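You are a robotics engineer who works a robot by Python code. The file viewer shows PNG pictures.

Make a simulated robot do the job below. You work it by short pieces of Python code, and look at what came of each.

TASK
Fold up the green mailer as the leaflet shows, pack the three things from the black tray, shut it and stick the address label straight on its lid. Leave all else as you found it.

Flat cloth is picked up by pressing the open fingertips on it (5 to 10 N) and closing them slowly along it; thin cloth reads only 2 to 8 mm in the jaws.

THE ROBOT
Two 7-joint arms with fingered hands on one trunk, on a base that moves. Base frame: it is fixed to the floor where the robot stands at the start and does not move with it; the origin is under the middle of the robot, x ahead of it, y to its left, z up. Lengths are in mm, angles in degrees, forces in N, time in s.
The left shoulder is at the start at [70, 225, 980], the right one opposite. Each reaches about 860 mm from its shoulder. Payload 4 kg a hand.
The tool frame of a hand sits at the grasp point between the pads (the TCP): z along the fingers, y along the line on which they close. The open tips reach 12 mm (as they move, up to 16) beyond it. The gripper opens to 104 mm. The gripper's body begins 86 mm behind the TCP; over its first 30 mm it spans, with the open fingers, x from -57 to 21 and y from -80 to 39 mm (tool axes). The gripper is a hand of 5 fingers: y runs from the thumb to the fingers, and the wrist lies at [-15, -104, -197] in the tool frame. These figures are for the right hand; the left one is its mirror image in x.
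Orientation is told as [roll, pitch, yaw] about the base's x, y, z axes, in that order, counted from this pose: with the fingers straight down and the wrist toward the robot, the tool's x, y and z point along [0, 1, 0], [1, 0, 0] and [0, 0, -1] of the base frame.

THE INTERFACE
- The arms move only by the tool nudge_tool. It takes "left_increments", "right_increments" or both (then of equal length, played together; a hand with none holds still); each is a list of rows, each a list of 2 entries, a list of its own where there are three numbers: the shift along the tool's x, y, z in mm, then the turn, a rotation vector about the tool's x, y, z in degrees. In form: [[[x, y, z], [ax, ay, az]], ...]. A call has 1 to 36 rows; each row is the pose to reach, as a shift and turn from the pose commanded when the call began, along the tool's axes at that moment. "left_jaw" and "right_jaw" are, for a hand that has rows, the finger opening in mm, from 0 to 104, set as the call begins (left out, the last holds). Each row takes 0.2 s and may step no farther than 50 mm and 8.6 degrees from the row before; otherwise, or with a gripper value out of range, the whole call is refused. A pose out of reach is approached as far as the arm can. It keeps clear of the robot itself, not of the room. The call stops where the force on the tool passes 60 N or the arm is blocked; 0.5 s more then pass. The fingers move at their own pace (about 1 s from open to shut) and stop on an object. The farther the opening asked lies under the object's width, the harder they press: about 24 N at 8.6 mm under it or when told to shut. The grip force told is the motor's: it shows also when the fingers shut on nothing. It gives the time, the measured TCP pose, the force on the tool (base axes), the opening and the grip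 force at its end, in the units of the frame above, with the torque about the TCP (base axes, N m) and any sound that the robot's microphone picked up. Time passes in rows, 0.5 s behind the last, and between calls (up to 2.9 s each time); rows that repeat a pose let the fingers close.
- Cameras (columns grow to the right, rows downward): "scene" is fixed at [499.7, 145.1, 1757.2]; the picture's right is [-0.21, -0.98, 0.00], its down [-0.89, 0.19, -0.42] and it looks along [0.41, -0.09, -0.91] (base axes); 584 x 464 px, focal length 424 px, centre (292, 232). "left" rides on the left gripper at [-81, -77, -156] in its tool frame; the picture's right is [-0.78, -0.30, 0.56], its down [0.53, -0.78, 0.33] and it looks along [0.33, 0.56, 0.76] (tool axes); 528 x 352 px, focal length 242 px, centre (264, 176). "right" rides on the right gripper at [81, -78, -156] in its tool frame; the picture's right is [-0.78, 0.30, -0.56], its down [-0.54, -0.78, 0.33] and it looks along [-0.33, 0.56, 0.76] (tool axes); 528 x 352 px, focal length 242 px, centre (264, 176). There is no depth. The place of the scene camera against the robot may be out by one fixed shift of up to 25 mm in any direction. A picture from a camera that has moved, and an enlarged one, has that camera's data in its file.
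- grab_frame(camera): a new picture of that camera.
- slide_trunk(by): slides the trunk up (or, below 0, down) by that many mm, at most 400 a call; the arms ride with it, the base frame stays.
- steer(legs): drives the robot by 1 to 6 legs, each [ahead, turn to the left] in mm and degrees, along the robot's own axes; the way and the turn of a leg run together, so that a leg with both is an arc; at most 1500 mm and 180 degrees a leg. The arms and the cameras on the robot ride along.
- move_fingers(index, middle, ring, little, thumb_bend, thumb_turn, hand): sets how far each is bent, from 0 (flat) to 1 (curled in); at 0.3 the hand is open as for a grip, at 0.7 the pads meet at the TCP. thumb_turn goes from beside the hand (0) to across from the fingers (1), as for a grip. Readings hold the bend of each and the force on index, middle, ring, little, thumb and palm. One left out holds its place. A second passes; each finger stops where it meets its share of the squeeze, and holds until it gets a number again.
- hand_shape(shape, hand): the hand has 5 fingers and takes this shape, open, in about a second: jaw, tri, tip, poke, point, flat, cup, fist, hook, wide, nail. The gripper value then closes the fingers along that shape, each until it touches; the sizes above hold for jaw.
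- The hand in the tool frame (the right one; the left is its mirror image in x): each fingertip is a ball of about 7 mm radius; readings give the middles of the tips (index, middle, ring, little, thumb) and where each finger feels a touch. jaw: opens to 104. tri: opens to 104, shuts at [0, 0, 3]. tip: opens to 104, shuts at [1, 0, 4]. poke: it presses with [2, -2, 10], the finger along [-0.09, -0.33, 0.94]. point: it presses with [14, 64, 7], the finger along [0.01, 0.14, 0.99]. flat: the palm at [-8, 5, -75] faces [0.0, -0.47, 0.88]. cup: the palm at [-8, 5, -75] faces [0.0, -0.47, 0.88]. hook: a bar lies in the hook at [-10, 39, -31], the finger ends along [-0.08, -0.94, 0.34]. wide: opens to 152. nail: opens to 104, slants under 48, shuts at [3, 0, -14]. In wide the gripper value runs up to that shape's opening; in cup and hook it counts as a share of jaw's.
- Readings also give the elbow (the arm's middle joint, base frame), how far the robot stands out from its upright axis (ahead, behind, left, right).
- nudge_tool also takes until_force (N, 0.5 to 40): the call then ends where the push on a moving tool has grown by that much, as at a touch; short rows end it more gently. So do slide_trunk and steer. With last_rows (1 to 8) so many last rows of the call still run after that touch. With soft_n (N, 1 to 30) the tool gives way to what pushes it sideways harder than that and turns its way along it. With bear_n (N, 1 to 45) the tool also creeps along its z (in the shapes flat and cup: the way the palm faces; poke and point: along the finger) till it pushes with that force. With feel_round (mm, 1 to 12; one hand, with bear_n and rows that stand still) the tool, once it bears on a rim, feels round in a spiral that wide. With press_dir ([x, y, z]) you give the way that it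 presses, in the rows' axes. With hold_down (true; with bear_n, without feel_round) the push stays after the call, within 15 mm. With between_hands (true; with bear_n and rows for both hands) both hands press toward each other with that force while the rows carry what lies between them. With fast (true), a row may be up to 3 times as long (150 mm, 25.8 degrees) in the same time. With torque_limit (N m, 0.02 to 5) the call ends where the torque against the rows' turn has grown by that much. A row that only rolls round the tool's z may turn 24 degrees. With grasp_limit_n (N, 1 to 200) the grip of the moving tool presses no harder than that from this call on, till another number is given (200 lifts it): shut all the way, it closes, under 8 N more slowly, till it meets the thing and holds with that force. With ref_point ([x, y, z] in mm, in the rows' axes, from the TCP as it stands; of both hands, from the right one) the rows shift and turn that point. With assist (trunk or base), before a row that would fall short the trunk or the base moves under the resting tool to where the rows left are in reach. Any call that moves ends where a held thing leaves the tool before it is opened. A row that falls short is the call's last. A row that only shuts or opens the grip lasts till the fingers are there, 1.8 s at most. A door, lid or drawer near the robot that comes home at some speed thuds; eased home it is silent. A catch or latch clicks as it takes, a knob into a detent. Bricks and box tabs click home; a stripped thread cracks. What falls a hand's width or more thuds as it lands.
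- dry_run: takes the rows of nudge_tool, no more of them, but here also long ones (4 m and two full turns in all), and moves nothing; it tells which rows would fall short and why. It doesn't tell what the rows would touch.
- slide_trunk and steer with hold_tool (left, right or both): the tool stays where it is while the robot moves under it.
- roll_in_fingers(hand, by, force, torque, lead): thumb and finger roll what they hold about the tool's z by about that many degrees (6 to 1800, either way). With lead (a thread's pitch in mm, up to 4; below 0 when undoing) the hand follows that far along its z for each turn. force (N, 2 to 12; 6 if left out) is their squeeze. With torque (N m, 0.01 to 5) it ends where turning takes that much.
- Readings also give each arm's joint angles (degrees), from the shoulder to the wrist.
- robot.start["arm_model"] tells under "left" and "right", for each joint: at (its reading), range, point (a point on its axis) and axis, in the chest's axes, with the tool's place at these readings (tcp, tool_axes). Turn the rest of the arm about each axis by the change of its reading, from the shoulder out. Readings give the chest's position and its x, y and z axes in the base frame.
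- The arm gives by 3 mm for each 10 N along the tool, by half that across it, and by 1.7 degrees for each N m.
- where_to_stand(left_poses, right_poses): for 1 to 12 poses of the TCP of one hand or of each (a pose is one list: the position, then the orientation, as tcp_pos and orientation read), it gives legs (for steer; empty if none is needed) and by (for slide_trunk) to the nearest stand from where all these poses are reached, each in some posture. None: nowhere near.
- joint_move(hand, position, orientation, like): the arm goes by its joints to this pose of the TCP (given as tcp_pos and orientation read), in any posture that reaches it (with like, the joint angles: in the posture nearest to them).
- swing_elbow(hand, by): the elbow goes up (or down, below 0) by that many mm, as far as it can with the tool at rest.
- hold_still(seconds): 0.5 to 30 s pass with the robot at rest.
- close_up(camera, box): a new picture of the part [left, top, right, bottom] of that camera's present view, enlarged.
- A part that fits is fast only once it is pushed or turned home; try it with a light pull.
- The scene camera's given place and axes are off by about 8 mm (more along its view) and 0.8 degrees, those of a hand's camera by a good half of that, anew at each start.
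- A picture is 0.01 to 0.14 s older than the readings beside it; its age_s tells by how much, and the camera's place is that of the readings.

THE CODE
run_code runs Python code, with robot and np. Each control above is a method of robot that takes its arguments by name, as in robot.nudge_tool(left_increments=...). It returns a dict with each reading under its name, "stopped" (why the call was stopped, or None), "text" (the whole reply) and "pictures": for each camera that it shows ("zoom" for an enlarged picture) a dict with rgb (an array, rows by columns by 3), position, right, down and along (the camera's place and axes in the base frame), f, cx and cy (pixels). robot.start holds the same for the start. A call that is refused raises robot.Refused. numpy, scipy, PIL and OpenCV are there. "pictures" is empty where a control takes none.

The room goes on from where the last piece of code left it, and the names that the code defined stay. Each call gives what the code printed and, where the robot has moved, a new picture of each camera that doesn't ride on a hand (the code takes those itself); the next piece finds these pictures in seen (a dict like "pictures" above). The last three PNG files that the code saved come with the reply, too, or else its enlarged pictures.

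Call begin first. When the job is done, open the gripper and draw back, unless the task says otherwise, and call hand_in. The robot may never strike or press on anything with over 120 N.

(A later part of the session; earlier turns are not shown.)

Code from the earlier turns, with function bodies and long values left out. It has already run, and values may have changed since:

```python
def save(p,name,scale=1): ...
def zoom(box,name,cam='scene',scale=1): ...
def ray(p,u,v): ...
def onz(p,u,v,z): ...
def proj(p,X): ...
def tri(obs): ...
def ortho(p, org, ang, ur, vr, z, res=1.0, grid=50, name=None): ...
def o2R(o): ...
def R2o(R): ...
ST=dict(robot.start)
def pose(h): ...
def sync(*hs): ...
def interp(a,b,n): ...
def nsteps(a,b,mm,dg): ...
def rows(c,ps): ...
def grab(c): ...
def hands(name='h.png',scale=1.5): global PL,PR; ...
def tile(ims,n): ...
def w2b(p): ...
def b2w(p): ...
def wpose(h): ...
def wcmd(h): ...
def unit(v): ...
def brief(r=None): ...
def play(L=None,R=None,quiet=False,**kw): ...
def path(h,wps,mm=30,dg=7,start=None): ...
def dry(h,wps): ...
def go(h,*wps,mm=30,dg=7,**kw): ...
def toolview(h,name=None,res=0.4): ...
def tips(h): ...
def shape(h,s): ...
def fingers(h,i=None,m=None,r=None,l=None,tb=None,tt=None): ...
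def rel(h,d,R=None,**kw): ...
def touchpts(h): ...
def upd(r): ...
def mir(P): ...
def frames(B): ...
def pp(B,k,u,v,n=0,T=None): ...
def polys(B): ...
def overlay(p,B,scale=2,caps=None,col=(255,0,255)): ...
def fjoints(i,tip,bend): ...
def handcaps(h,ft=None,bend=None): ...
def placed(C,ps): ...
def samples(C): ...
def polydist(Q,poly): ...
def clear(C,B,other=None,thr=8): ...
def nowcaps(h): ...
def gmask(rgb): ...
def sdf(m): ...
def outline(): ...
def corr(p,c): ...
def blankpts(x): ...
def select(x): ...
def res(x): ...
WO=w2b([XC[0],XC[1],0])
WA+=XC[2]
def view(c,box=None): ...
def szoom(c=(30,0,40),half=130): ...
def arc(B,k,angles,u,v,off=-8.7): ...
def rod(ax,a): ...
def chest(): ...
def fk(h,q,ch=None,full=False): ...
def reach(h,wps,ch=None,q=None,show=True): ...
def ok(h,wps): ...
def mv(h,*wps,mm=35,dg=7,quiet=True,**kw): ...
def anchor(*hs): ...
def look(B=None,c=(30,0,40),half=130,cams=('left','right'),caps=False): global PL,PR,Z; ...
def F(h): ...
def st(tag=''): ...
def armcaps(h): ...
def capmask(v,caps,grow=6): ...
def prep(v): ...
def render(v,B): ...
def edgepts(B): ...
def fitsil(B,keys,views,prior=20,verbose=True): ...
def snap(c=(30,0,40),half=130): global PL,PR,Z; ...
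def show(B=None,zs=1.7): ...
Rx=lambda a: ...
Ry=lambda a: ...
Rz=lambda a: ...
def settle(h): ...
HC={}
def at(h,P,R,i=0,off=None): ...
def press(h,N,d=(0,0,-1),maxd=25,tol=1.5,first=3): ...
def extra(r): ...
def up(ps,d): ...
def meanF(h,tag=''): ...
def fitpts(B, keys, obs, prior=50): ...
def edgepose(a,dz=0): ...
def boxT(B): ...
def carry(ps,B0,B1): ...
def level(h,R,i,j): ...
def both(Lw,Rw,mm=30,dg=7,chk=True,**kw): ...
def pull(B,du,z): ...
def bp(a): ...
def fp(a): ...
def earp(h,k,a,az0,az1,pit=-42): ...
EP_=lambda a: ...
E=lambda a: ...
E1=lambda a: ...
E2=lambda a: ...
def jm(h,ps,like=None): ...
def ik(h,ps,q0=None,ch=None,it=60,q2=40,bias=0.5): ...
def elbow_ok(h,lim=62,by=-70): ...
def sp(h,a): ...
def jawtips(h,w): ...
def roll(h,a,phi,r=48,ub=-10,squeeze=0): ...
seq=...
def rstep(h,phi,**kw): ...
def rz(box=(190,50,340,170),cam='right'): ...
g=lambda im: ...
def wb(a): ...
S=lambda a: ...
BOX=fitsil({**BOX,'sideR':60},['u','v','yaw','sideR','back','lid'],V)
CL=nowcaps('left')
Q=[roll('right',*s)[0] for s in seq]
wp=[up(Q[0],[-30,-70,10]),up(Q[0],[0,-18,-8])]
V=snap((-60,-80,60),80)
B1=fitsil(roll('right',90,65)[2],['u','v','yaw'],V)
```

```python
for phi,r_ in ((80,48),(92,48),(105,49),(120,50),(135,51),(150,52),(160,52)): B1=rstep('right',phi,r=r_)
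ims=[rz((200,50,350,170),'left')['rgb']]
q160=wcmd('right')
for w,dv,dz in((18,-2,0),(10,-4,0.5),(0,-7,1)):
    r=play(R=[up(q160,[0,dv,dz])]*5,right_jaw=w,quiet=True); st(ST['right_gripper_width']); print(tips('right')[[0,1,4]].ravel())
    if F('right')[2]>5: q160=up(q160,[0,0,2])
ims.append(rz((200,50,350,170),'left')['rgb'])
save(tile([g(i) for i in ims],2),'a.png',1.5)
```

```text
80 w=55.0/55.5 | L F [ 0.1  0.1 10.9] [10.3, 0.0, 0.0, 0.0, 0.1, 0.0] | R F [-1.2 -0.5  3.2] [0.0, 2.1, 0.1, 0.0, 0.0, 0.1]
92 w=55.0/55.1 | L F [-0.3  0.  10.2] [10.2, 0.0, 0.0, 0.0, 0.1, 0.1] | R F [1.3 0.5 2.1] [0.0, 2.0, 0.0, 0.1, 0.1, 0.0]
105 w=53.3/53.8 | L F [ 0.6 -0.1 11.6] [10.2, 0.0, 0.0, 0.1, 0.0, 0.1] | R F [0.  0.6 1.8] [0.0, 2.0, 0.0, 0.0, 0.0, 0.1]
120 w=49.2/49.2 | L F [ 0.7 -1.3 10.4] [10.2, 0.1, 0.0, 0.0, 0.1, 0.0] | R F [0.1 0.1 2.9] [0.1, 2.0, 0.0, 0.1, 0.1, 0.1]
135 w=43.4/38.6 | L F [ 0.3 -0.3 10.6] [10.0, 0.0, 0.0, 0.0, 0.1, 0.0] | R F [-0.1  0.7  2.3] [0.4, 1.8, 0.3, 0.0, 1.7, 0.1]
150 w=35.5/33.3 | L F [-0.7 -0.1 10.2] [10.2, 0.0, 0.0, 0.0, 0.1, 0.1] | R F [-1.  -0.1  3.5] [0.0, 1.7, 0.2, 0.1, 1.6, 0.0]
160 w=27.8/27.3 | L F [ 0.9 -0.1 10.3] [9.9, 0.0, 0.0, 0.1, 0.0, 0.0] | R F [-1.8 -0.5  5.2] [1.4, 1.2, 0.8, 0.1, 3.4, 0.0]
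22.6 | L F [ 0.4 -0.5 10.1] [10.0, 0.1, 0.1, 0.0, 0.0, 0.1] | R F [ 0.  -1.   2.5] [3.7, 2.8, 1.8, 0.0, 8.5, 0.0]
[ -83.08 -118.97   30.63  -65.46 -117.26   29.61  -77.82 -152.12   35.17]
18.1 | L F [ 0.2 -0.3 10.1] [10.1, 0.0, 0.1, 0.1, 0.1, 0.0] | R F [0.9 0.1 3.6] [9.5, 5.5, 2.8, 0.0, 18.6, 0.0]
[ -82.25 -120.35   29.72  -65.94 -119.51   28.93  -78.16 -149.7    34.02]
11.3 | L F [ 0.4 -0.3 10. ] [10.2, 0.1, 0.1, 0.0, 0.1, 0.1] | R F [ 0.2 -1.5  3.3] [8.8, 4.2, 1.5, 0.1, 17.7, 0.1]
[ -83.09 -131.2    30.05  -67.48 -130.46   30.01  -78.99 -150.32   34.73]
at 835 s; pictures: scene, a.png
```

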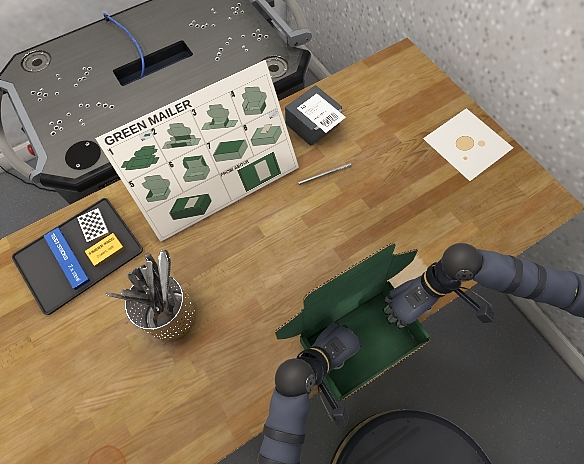

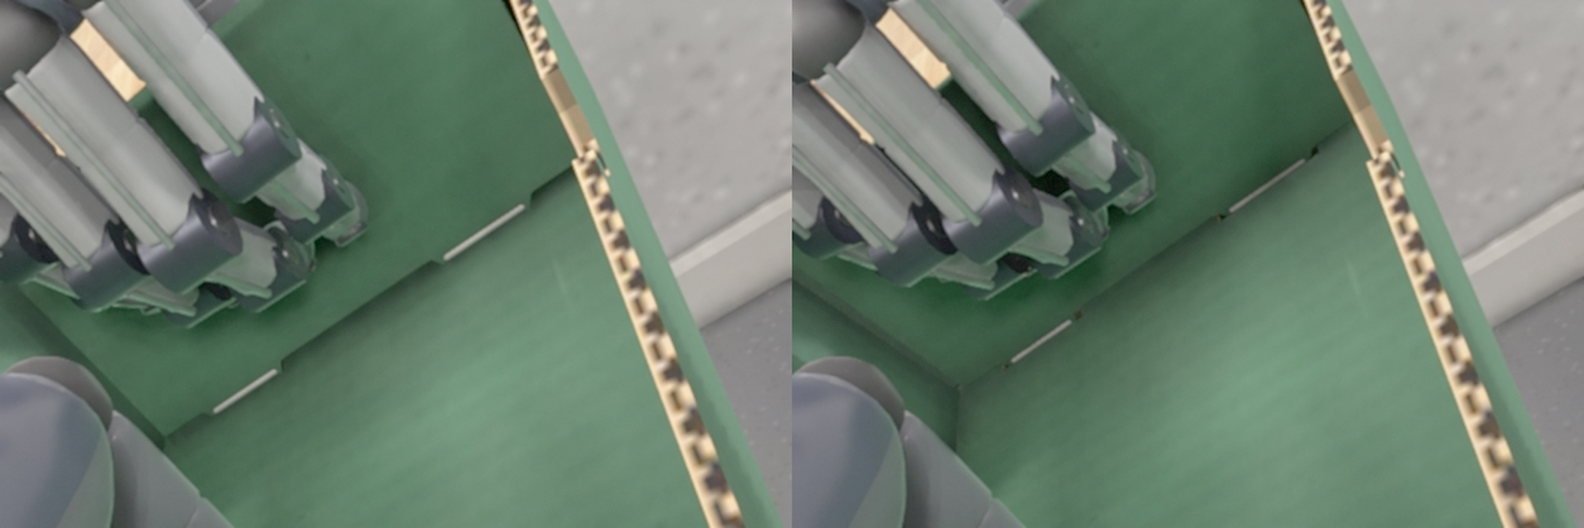

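```python
ims=[]
r=play(R=[up(wcmd('right'),[0,-0.5,0])]*4,quiet=True); st(ST['right_gripper_width'])
r=play(R=[up(wcmd('right'),[0,0,-1.5]),up(wcmd('right'),[0,0,-3])]+[up(wcmd('right'),[0,0,-3])]*3,quiet=True); st(ST['right_gripper_width'])
for w,dz in((7,-1),(12,1),(20,3),(35,0)):
    r=play(R=[up(wcmd('right'),[0,0,dz])]*4,right_jaw=w,quiet=True); st(ST['right_gripper_width']); ims.append(rz((220,75,330,160),'left')['rgb'])
save(tile([g(i) for i in ims],2),'a.png',1.5)
```

```text
10.9 | L F [ 0.1  0.  10.1] [10.5, 0.0, 0.0, 0.0, 0.0, 0.0] | R F [ 0.3 -2.7  2.6] [9.2, 4.4, 1.5, 0.1, 18.0, 0.0]
11.1 | L F [ 0.3  0.9 10.3] [10.2, 0.0, 0.0, 0.0, 0.0, 0.1] | R F [-0.5 -2.4  6.6] [9.8, 4.6, 1.6, 0.1, 19.1, 0.0]
11.0 | L F [ 0.5  0.7 10. ] [9.9, 0.0, 0.1, 0.0, 0.0, 0.0] | R F [-1.2 -0.8  6.6] [5.1, 3.0, 0.5, 0.1, 9.6, 0.1]
   > heard: click, click
11.6 | L F [ 0.1 -0.  10.6] [10.2, 0.0, 0.0, 0.1, 0.1, 0.0] | R F [-0.3  0.8  1.8] [0.9, 0.8, 0.3, 0.0, 1.0, 0.1]
   > heard: click, click
20.8 | L F [-0.1  0.  10.3] [10.2, 0.0, 0.0, 0.0, 0.0, 0.0] | R F [-0.1  0.1  0.1] [0.0, 0.0, 0.0, 0.0, 0.0, 0.0]
36.2 | L F [-0.1  0.3 10.4] [10.4, 0.1, 0.0, 0.0, 0.1, 0.1] | R F [-0.1  0.1  0. ] [0.0, 0.0, 0.1, 0.0, 0.1, 0.1]
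at 841 s; pictures: scene, a.png
```

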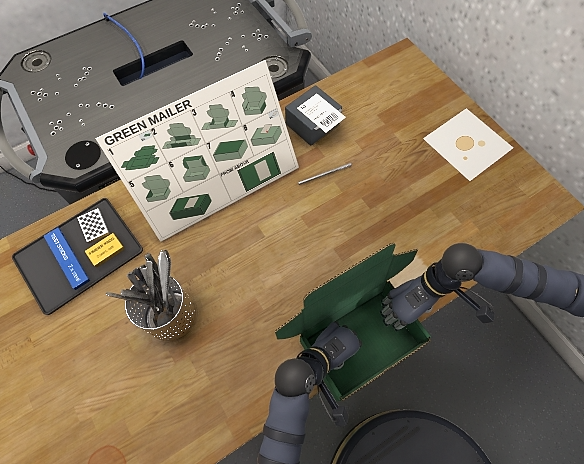

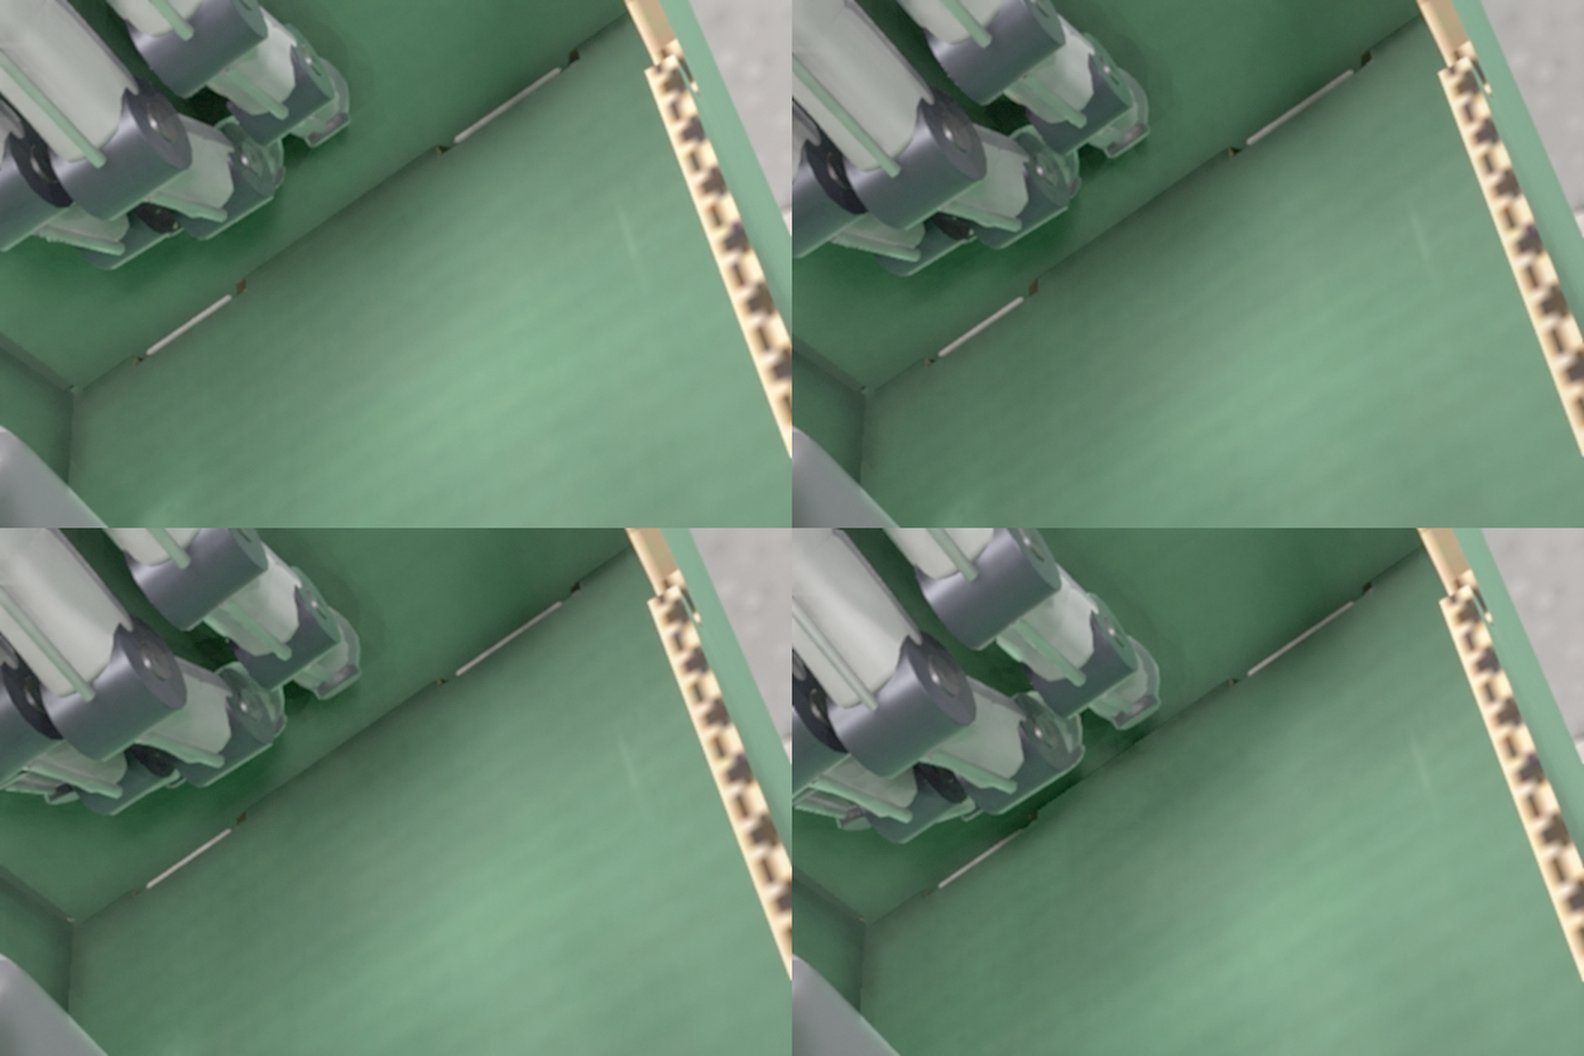

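```python
BOX.update(sideR=90,brR=90,inR=90,feR=90,beR=90)
rel('left',[0,0,15],mm=4,quiet=True); mv('left',up(wcmd('left'),[-10,0,105]),(np.array([-150,190,125.]),o2R([0,-15,-55])))
r=play(R=[up(wcmd('right'),[0,1,3])]*4,right_jaw=10,quiet=True); st(ST['right_gripper_width'])
go('right',up(wcmd('right'),[48,0,0]),mm=5,quiet=True); st(ST['right_gripper_width'])
r=play(R=[wcmd('right')]*3,right_jaw=36,quiet=True)
mv('right',up(wcmd('right'),[0,0,70]),mm=12); mv('right',(np.array([-130,-220,125.]),o2R([0,-15,55]))); anchor()
V=snap((-20,-20,60),90); BOX=fitsil({**BOX,'u':-20},['u','v','yaw','front','back','lid','wingL','wingR'],V); show(BOX); brief()
Zt=szoom((440,620,0),65); save(Zt,'c.png',2)
```

```text
10.3 | L F [-0.   0.3 -0.2] [0.0, 0.0, 0.0, 0.1, 0.0, 0.0] | R F [-0.2 -0.   0. ] [0.1, 0.0, 0.0, 0.1, 0.0, 0.0]
9.0 | L F [-1.4  0.6  0.4] [0.1, 0.1, 0.0, 0.0, 0.0, 0.1] | R F [-1.1 -0.1 -0.3] [0.0, 0.1, 0.1, 0.5, 0.3, 0.0]
{'u': -17.9, 'v': -23.9, 'yaw': 3.0, 'front': 54.9, 'back': 103.5, 'lid': -13.8, 'wingL': 9.1, 'wingR': 19.0} res 1.13 [264, 222, 213]
L p=[-151.5  189.2  126. ] o=[  0.3 -14.8 -55.2] F=[0.3 0.8 0.2] ff=[0.0, 0.0, 0.0, 0.0, 0.0, 0.1] w=0.0 q=[-14  67  -6 137  72 -42 -16]
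R p=[-128.7 -223.7  123.7] o=[  0.1 -15.2  55.3] F=[ 0.6  1.4 -0.1] ff=[0.0, 0.0, 0.1, 0.0, 0.1, 0.1] w=32.7 q=[ -7  80 -16 130  86 -29 -24]
at 855 s; pictures: scene, a.png, b.png, c.png
```

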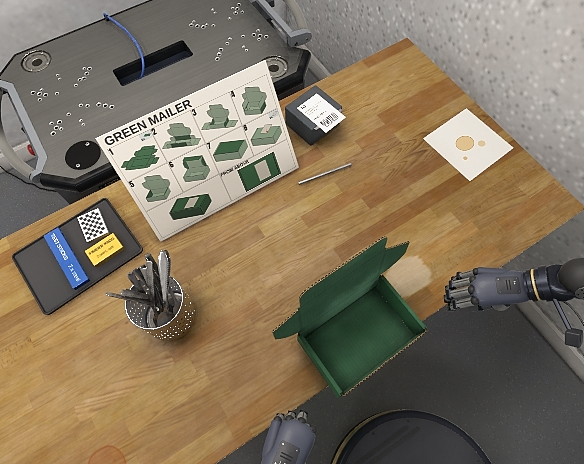

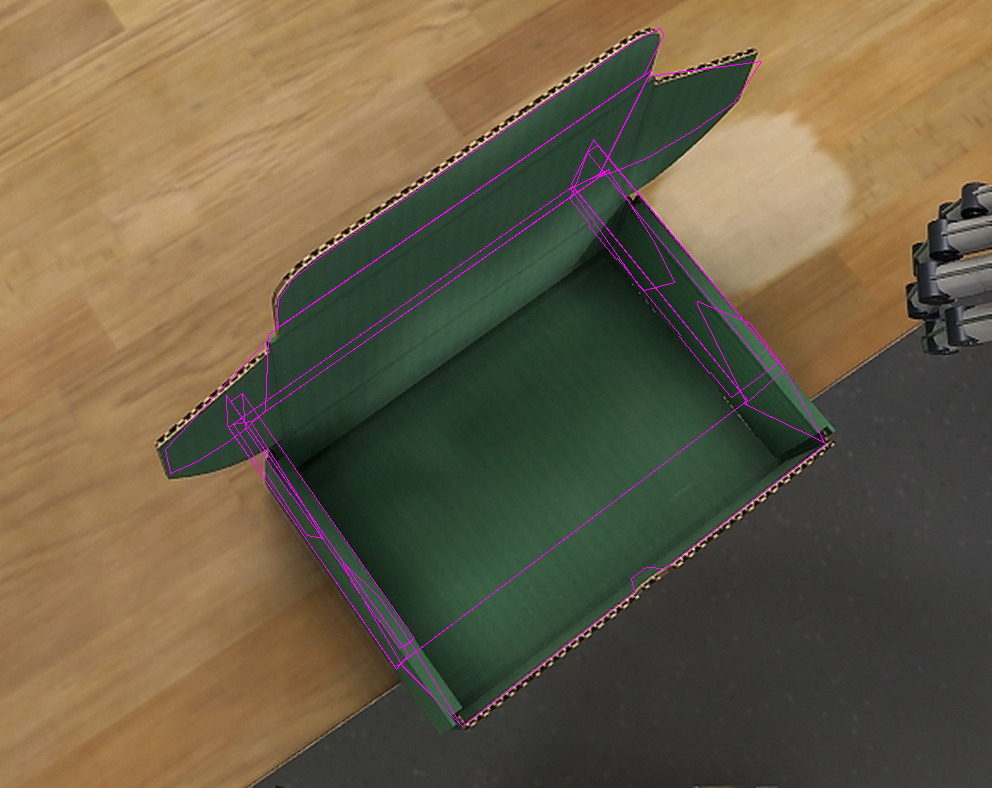

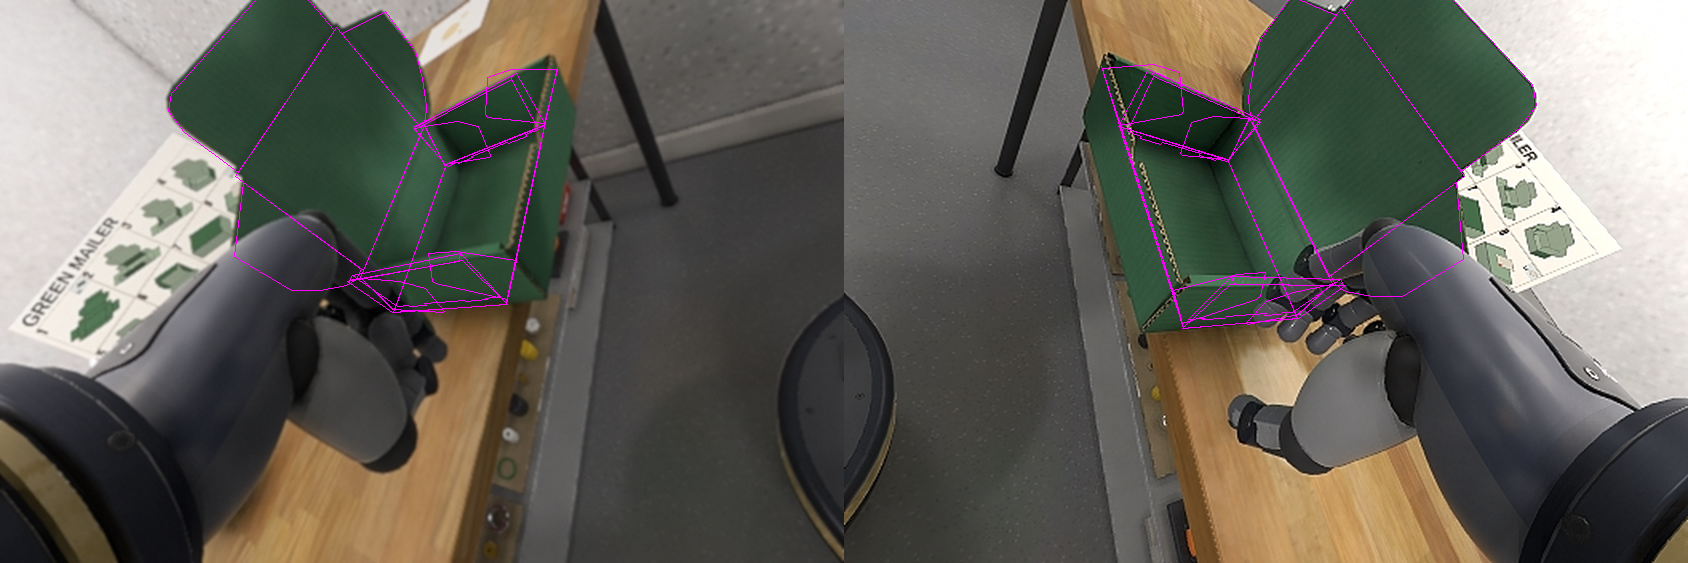

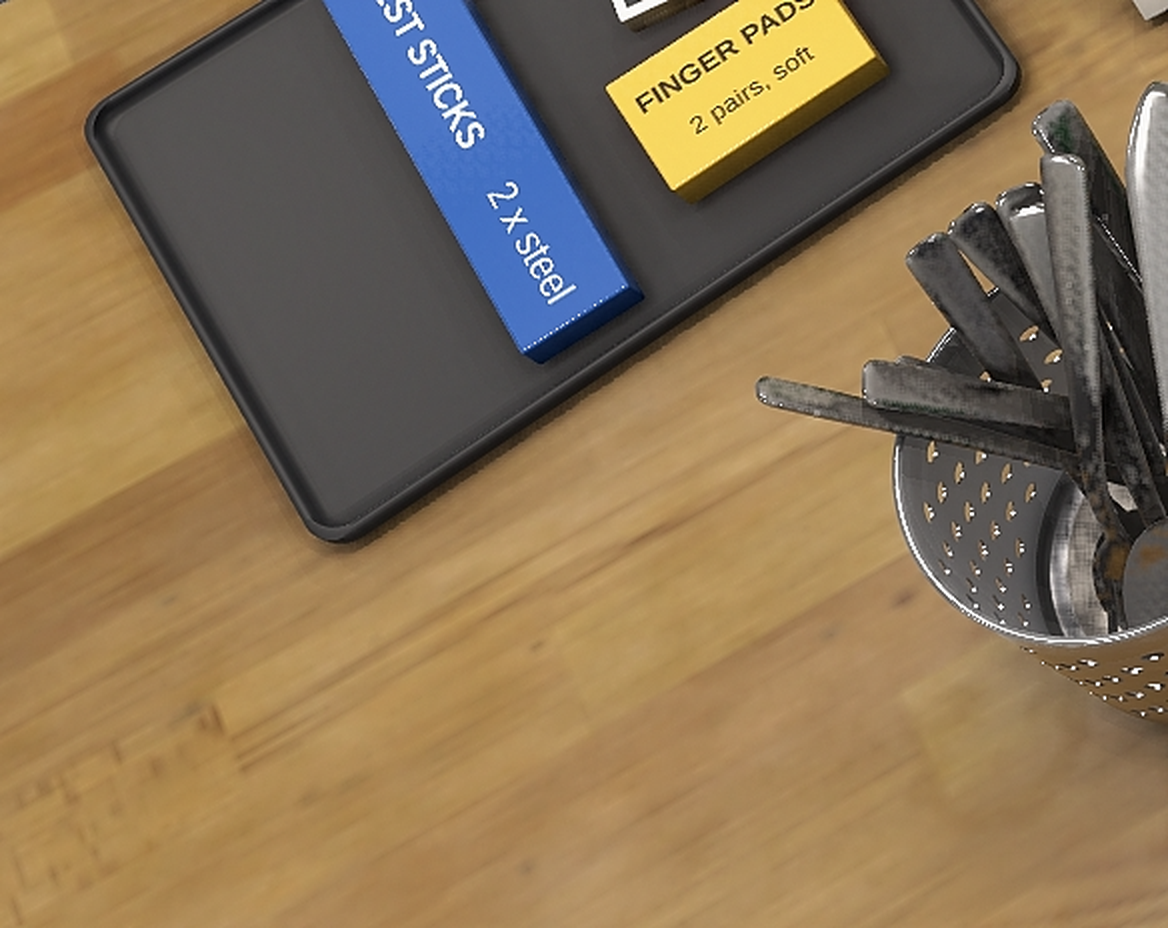

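```python
BOX.update(front=87,back=86,lid=-2,wingL=0,wingR=7,u=-60,yaw=3)
BOX=fitsil(BOX,['u','v','yaw'],V); BOX=fitsil(BOX,['u','v','yaw','front','back','lid'],V)
elbow_ok('right',by=-120); elbow_ok('left',by=-90); shape('left','point'); shape('right','point'); settle('left'); settle('right'); sync()
def pushp(B,du,z=16): return [at(h,pp(B,'floor',-74-8.5+du,g_*95)*[1,1,0]+[0,0,z],o2R([0,-35,-g_*35]),0) for h,g_ in(('left',1),('right',-1))]
a,b=pushp(BOX,-15); B1={**BOX,'u':-18,'yaw':0}; a2,b2=pushp(B1,0)
print(clear(placed(HC['left'],a),BOX,placed(HC['right'],b),thr=15),clear(placed(HC['left'],a2),B1,placed(HC['right'],b2),thr=15))
both([up(a,[-15,0,60]),a],[up(b,[-15,0,60]),b],mm=25); anchor()
both([a2],[b2],mm=5); st()
both([up(a2,[-25,0,0]),up(a2,[-25,60,90])],[up(b2,[-25,0,0]),up(b2,[-25,-60,90])],mm=20); anchor()
V=snap((-20,-20,60),90); BOX=fitsil(B1,['u','v','yaw'],V); BOX=fitsil(BOX,['u','v','yaw','front','back','lid'],V); show(BOX); brief()
```

```text
{'u': -56.3, 'v': -25.8, 'yaw': 3.0} res 0.64 [269, 248, 221]
{'u': -56.2, 'v': -25.7, 'yaw': 3.0, 'front': 88.1, 'back': 86.2, 'lid': -1.1} res 0.49 [283, 230, 222]
elbow right [-14.  58.   3. 130.  80. -53. -28.]
elbow left [-14.  47.   4. 137.  71. -62. -25.]
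[('front', 'idx3', 14.6)] [('floor', 'idx3', 8.4), ('front', 'idx3', -0.4), ('feL', 'idx2', 12.6), ('sideL', 'idx2', 14.5), ('inL', 'idx3', 13.0), ('table', 'idx3', 9.0)]
 | L F [-0.1 -0.7  0.7] [0.0, 0.0, 0.0, 0.0, 0.0, 0.0] | R F [-0.3 -0.9 -0.6] [0.1, 0.1, 0.0, 0.0, 0.0, 0.0]
{'u': -16.3, 'v': -25.1, 'yaw': -0.9} res 0.55 [326, 292, 253]
{'u': -15.8, 'v': -25.1, 'yaw': -0.9, 'front': 87.1, 'back': 87.4, 'lid': -2.4} res 0.41 [351, 291, 266]
L p=[-160.2  168.9   70.1] o=[ -0.2 -35.  -34.9] F=[-0.5 -0.3  0.2] ff=[0.0, 0.0, 0.1, 0.0, 0.0, 0.0] w=96.0 q=[-39  34   0 134  60 -22 -36]
R p=[-162.  -221.7   70.9] o=[ -0.  -35.2  35. ] F=[ 0.3 -0.   0.2] ff=[0.0, 0.1, 0.1, 0.0, 0.0, 0.0] w=0.0 q=[-46  52   3 131  84  -6 -48]
at 870 s; pictures: scene, a.png, b.png
```

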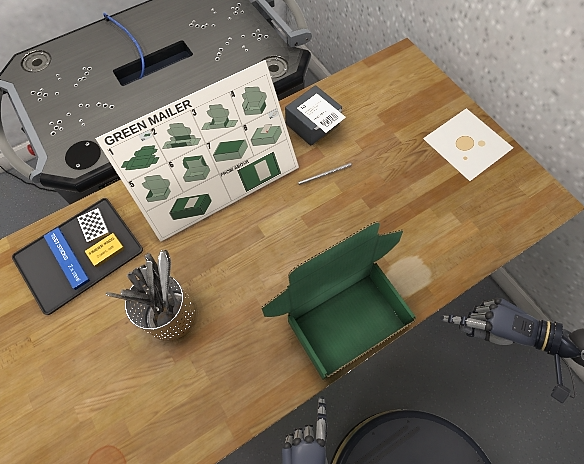

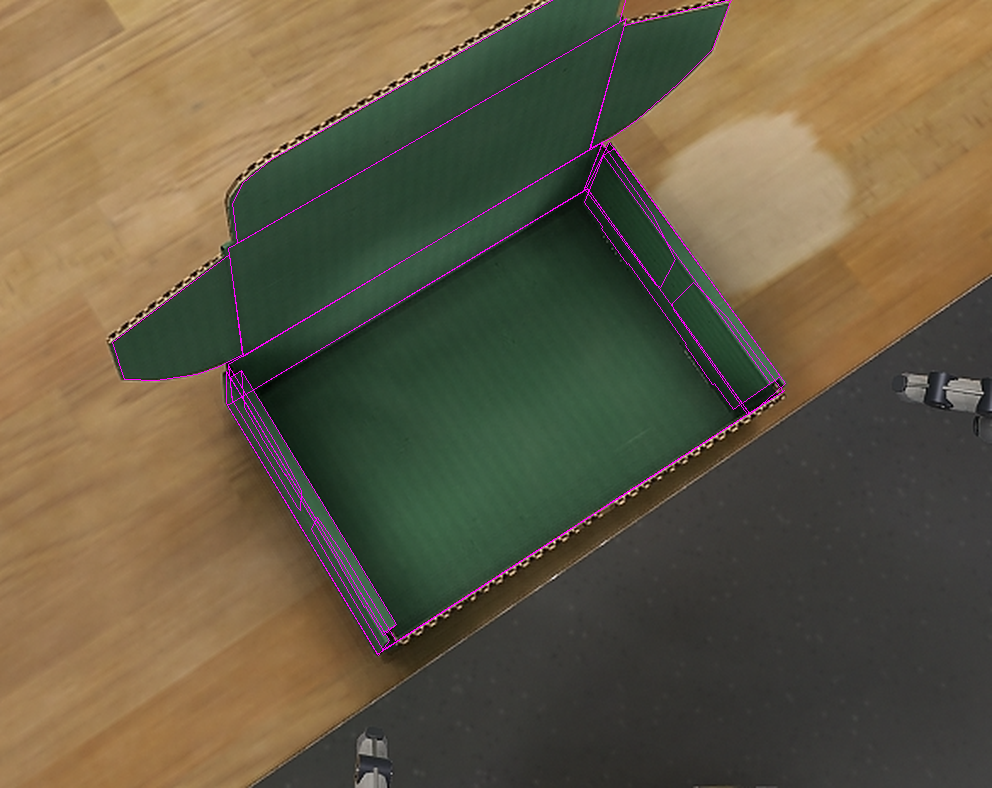

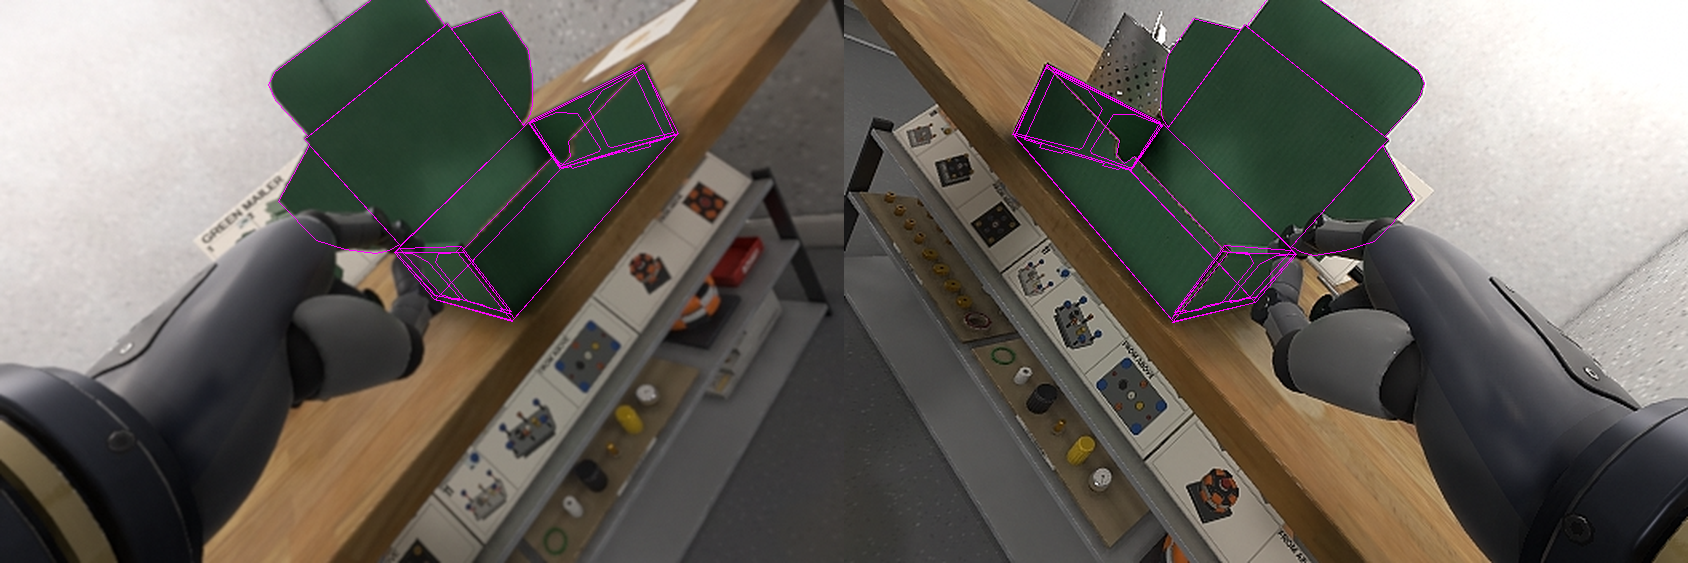

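```python
ZT=view('scene',[5,185,155,320]); ortho(ZT,WO,WA,(330,640),(330,720),750.5+22,res=0.35,grid=20,name='a.png')
Sn=view('scene'); ortho(Sn,WO,WA,(-150,700),(-780,800),750.5,res=1.3,grid=100,name='b.png')
save(ZT,'c.png',2)
```

```text
at 870 s; pictures: a.png, b.png, c.png
```

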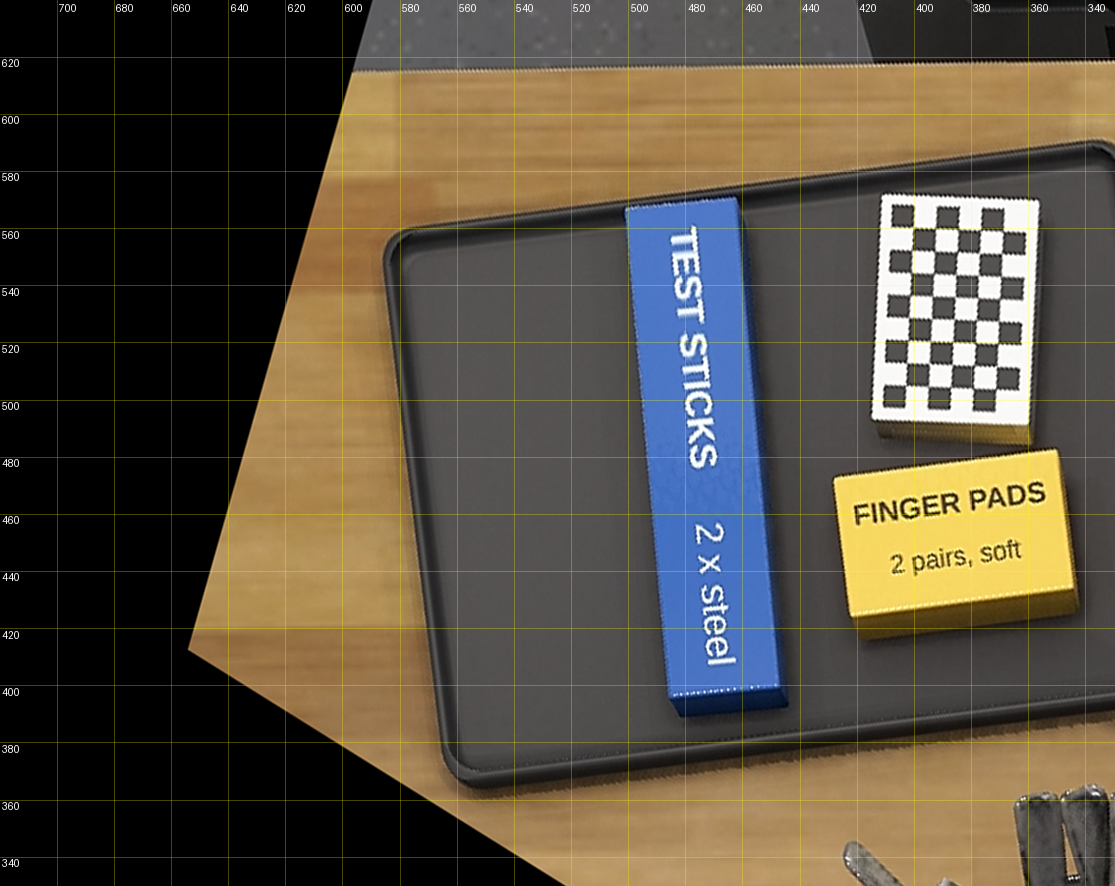

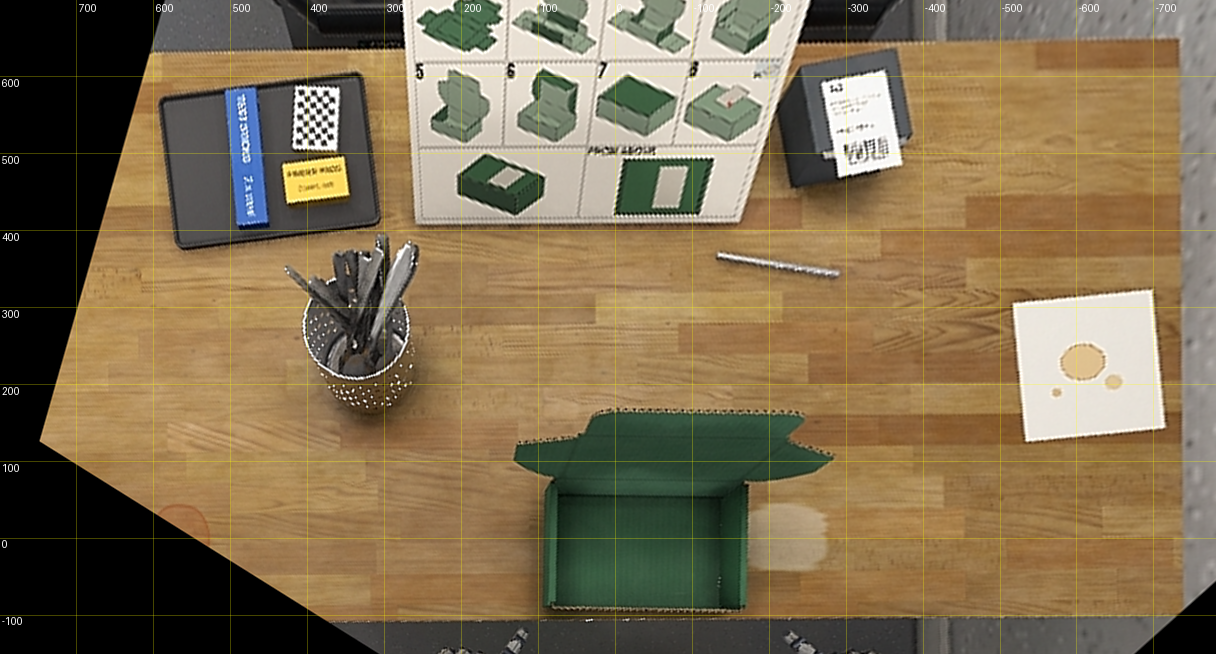

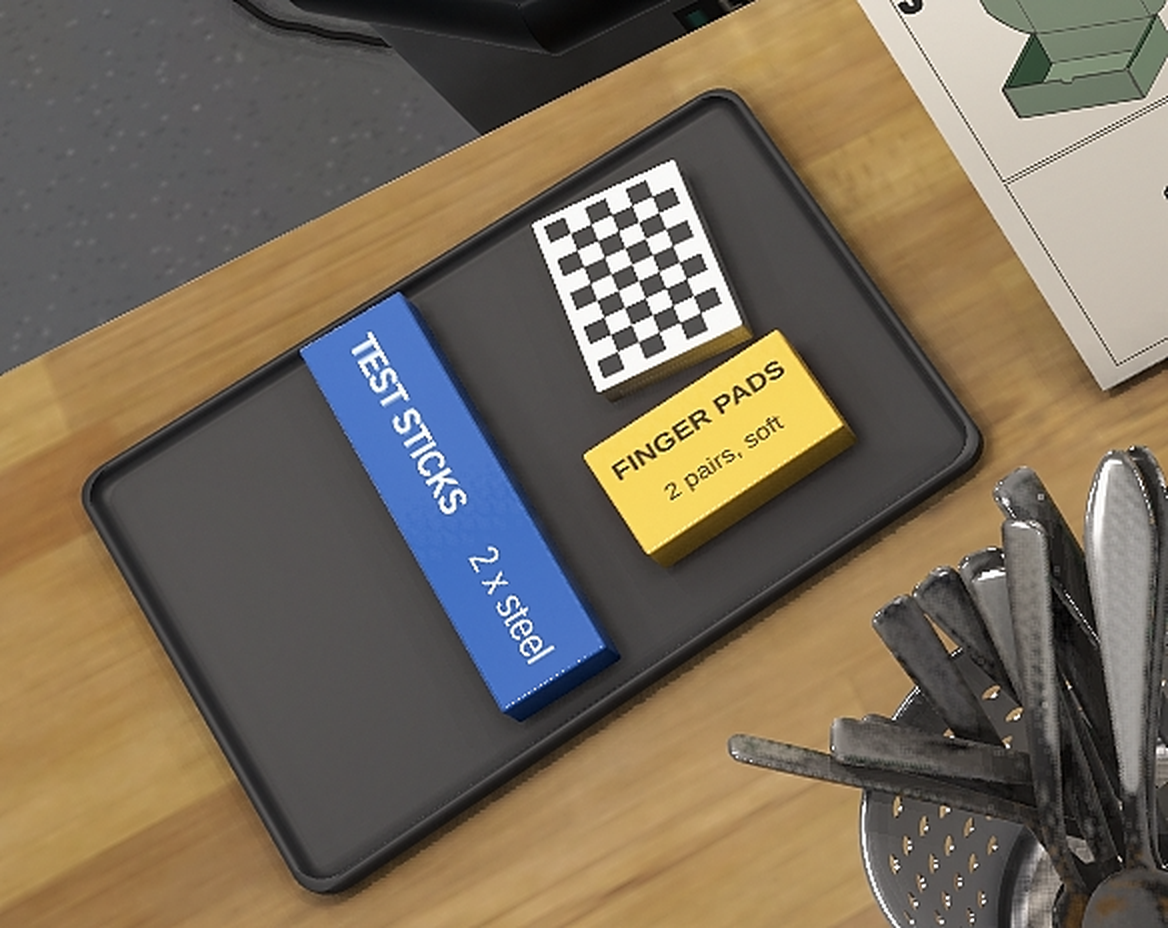

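```python
A1=view('right')
r=upd(robot.slide_trunk(by=100)); anchor()
mv('right',(np.array([-260,-60,170.]),o2R([0,-10,75]))) if False else None
mv('left',(np.array([-180,300,200.]),o2R([0,-5,-15])))
mv('right',(np.array([-230,-80,190.]),o2R([0,-10,70]))); anchor(); brief()
A2=view('right'); A3=view('left')
save(A1,'a.png',2); save(A2,'b.png',2); save(A3,'c.png',2)
```

```text
DRY left left hand would fall short: row 1 (row 1: joint 4 at its end (1 is at the shoulder); short by 36.0 mm and 10.0 degrees; the last pose is in reach with the trunk moved by 50.0 mm; with assist the robot looks for a place from which the rows are in reach)
Traceback (most recent call last):
  File "code87", line 5, in <module>
    mv('left',(np.array([-180,300,200.]),o2R([0,-5,-15])))
    ~~^^^^^^^^^^^^^^^^^^^^^^^^^^^^^^^^^^^^^^^^^^^^^^^^^^^^
  File "code22", line 8, in mv
    if not ok(h,wps): raise RuntimeError('not reachable')
                      ^^^^^^^^^^^^^^^^^^^^^^^^^^^^^^^^^^^
RuntimeError: not reachable
at 873 s; pictures: scene
```

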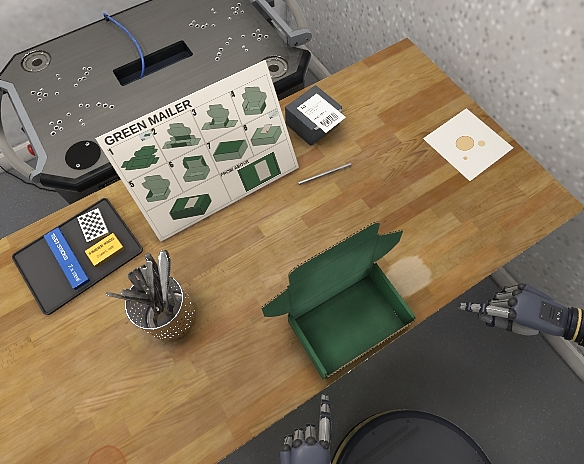

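```python
A1b=view('right'); A0=view('left')
r=upd(robot.steer(legs=[[-220,0]])); anchor(); brief(r); print(chest()[0])
mv('right',(np.array([-270,-120,170.]),o2R([0,-15,65]))); elbow_ok('right'); anchor()
A2=view('right'); A3=view('left')
save(A1b,'a.png',2); save(A2,'b.png',2); save(np.hstack([A0['rgb'],A3['rgb']]),'c.png',1.5)
```

```text
L p=[-374.4  171.4  169.6] o=[ -0.2 -35.1 -34.5] F=[-0.1 -0.1  0. ] ff=[0.0, 0.0, 0.0, 0.2, 0.0, 0.0] w=96.0 q=[-38  32   1 134  61 -24 -38]
R p=[-373.4 -220.1  170.3] o=[  0.2 -35.2  35.5] F=[0.6 0.7 1.4] ff=[0.0, 0.1, 0.0, 0.0, 0.1, 0.0] w=0.0 q=[-46  52   3 131  84  -6 -47]
[-731.96   -4.3   515.3 ]
at 877 s; pictures: scene, a.png, b.png, c.png
```

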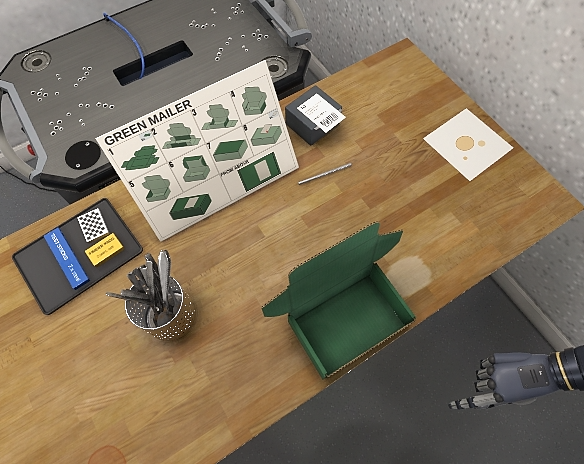

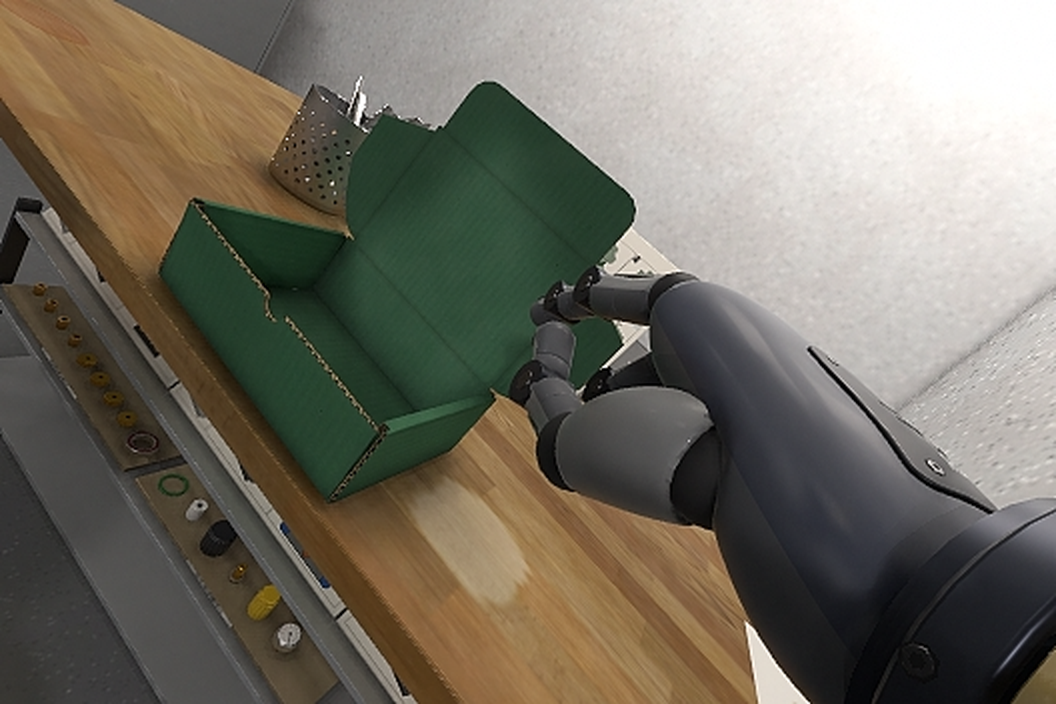

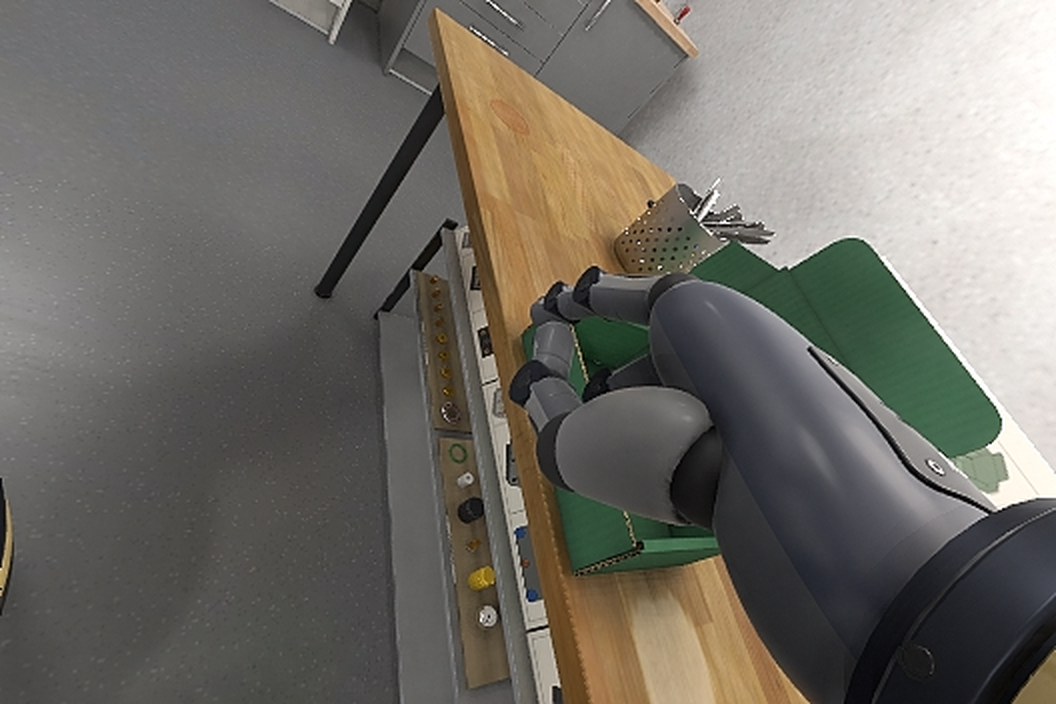

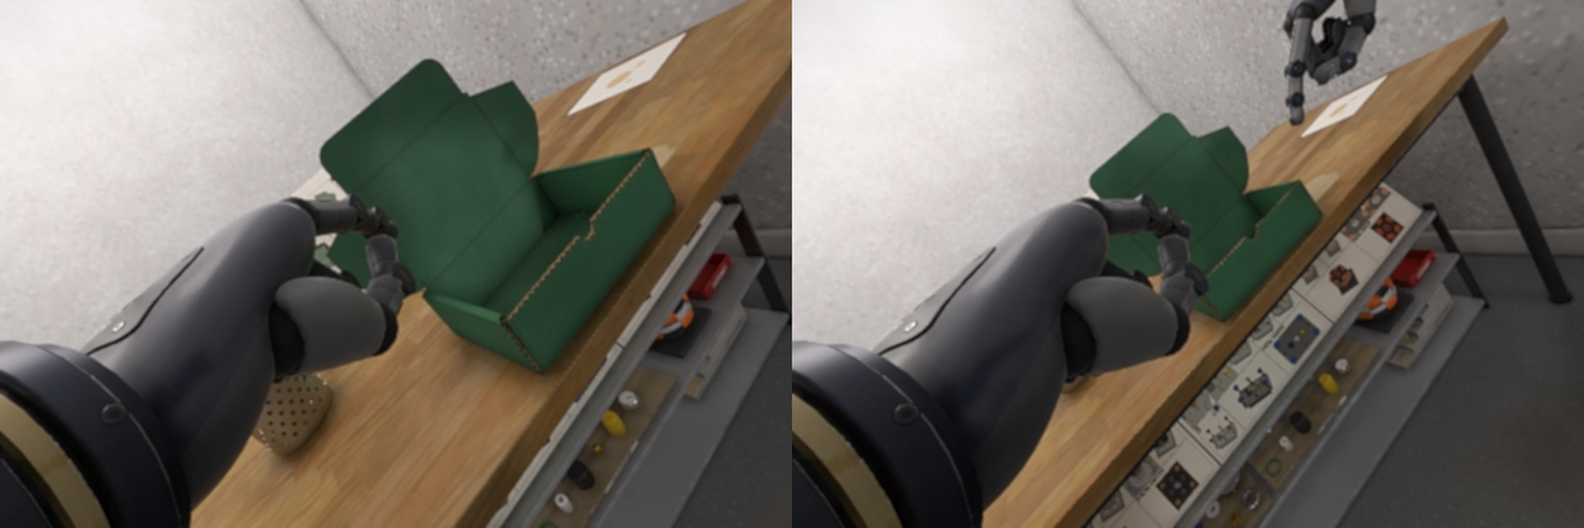

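```python
X,e=tri([(A1b,28/2,203/2),(A2,451/2,223/2)]); print('rack top left',b2w(X),e)
X,e=tri([(A0,731/1.5,198/1.5),(A3,(1428-792)/1.5,206/1.5)]); print('rack top right',b2w(X),e)
for n,(u,v) in dict(rackfoot=(377,317),leg=(322,296),benchL=(385,72),benchR=(618,136),cab=(332,42)).items(): print(n,b2w(onz(A2,u/2,v/2,0)))
print('leg R',b2w(onz(A3,(1560-792)/1.5,302/1.5,0)),'rack foot R',b2w(onz(A3,(1485-792)/1.5,307/1.5,0)))
print('table corner',b2w(onz(A2,437/2,9/2,750.5)))
# cutlery tips
def stand(u,v,hd,z): return (np.array([u,v,z],float),Rz(hd))
items=dict(blue=(483,474,5),yellow=(453,385,7),check=(532,385,-2))
for ch in (stand(-340,380,-50,300),stand(-340,380,-50,250),stand(-370,350,-60,300),stand(-300,380,-50,300)):
  for lean in (10,20):
    out=[]
    for k,(u,v,a) in items.items():
        R=Rz(a)@Ry(-lean)@o2R([0,0,-90]); q,e=ik('left',(np.array([u,v,16.]),R),[60,60,-60,40,90,-60,-40],ch,it=80); out.append((k,round(e),int(q[3])))
    print(ch[0],lean,out)
```

```text
rack top left [ 121.7   712.85 -347.09] [array([-0.1,  0.1]), array([ 0.1, -0. ])]
rack top right [ 123.97 -588.55 -340.31] [array([0. , 0.2]), array([ 0. , -0.1])]
rackfoot [ 116.13  710.04 -750.5 ]
leg [ -39.82  734.11 -750.5 ]
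benchL [ 211.38 2138.58 -750.5 ]
benchR [2418.38 3394.52 -750.5 ]
cab [ -26.48 2128.59 -750.5 ]
leg R [ -28.71 -650.07 -750.5 ] rack foot R [ 126.33 -594.17 -750.5 ]
table corner [-104.86  811.02    0.  ]
[-340.  380.  300.] 10 [('blue', 0, 51), ('yellow', 0, 68), ('check', 4, 7)]
[-340.  380.  300.] 20 [('blue', 0, 65), ('yellow', 0, 79), ('check', 0, 41)]
[-340.  380.  250.] 10 [('blue', 0, 54), ('yellow', 0, 70), ('check', 0, 13)]
[-340.  380.  250.] 20 [('blue', 0, 67), ('yellow', 0, 81), ('check', 0, 44)]
[-370.  350.  300.] 10 [('blue', 0, 32), ('yellow', 0, 60), ('check', 25, 6)]
[-370.  350.  300.] 20 [('blue', 0, 51), ('yellow', 0, 71), ('check', 0, 22)]
[-300.  380.  300.] 10 [('blue', 0, 67), ('yellow', 0, 81), ('check', 0, 45)]
[-300.  380.  300.] 20 [('blue', 0, 78), ('yellow', 0, 90), ('check', 0, 60)]
at 877 s; pictures: none, as the robot has not moved
```

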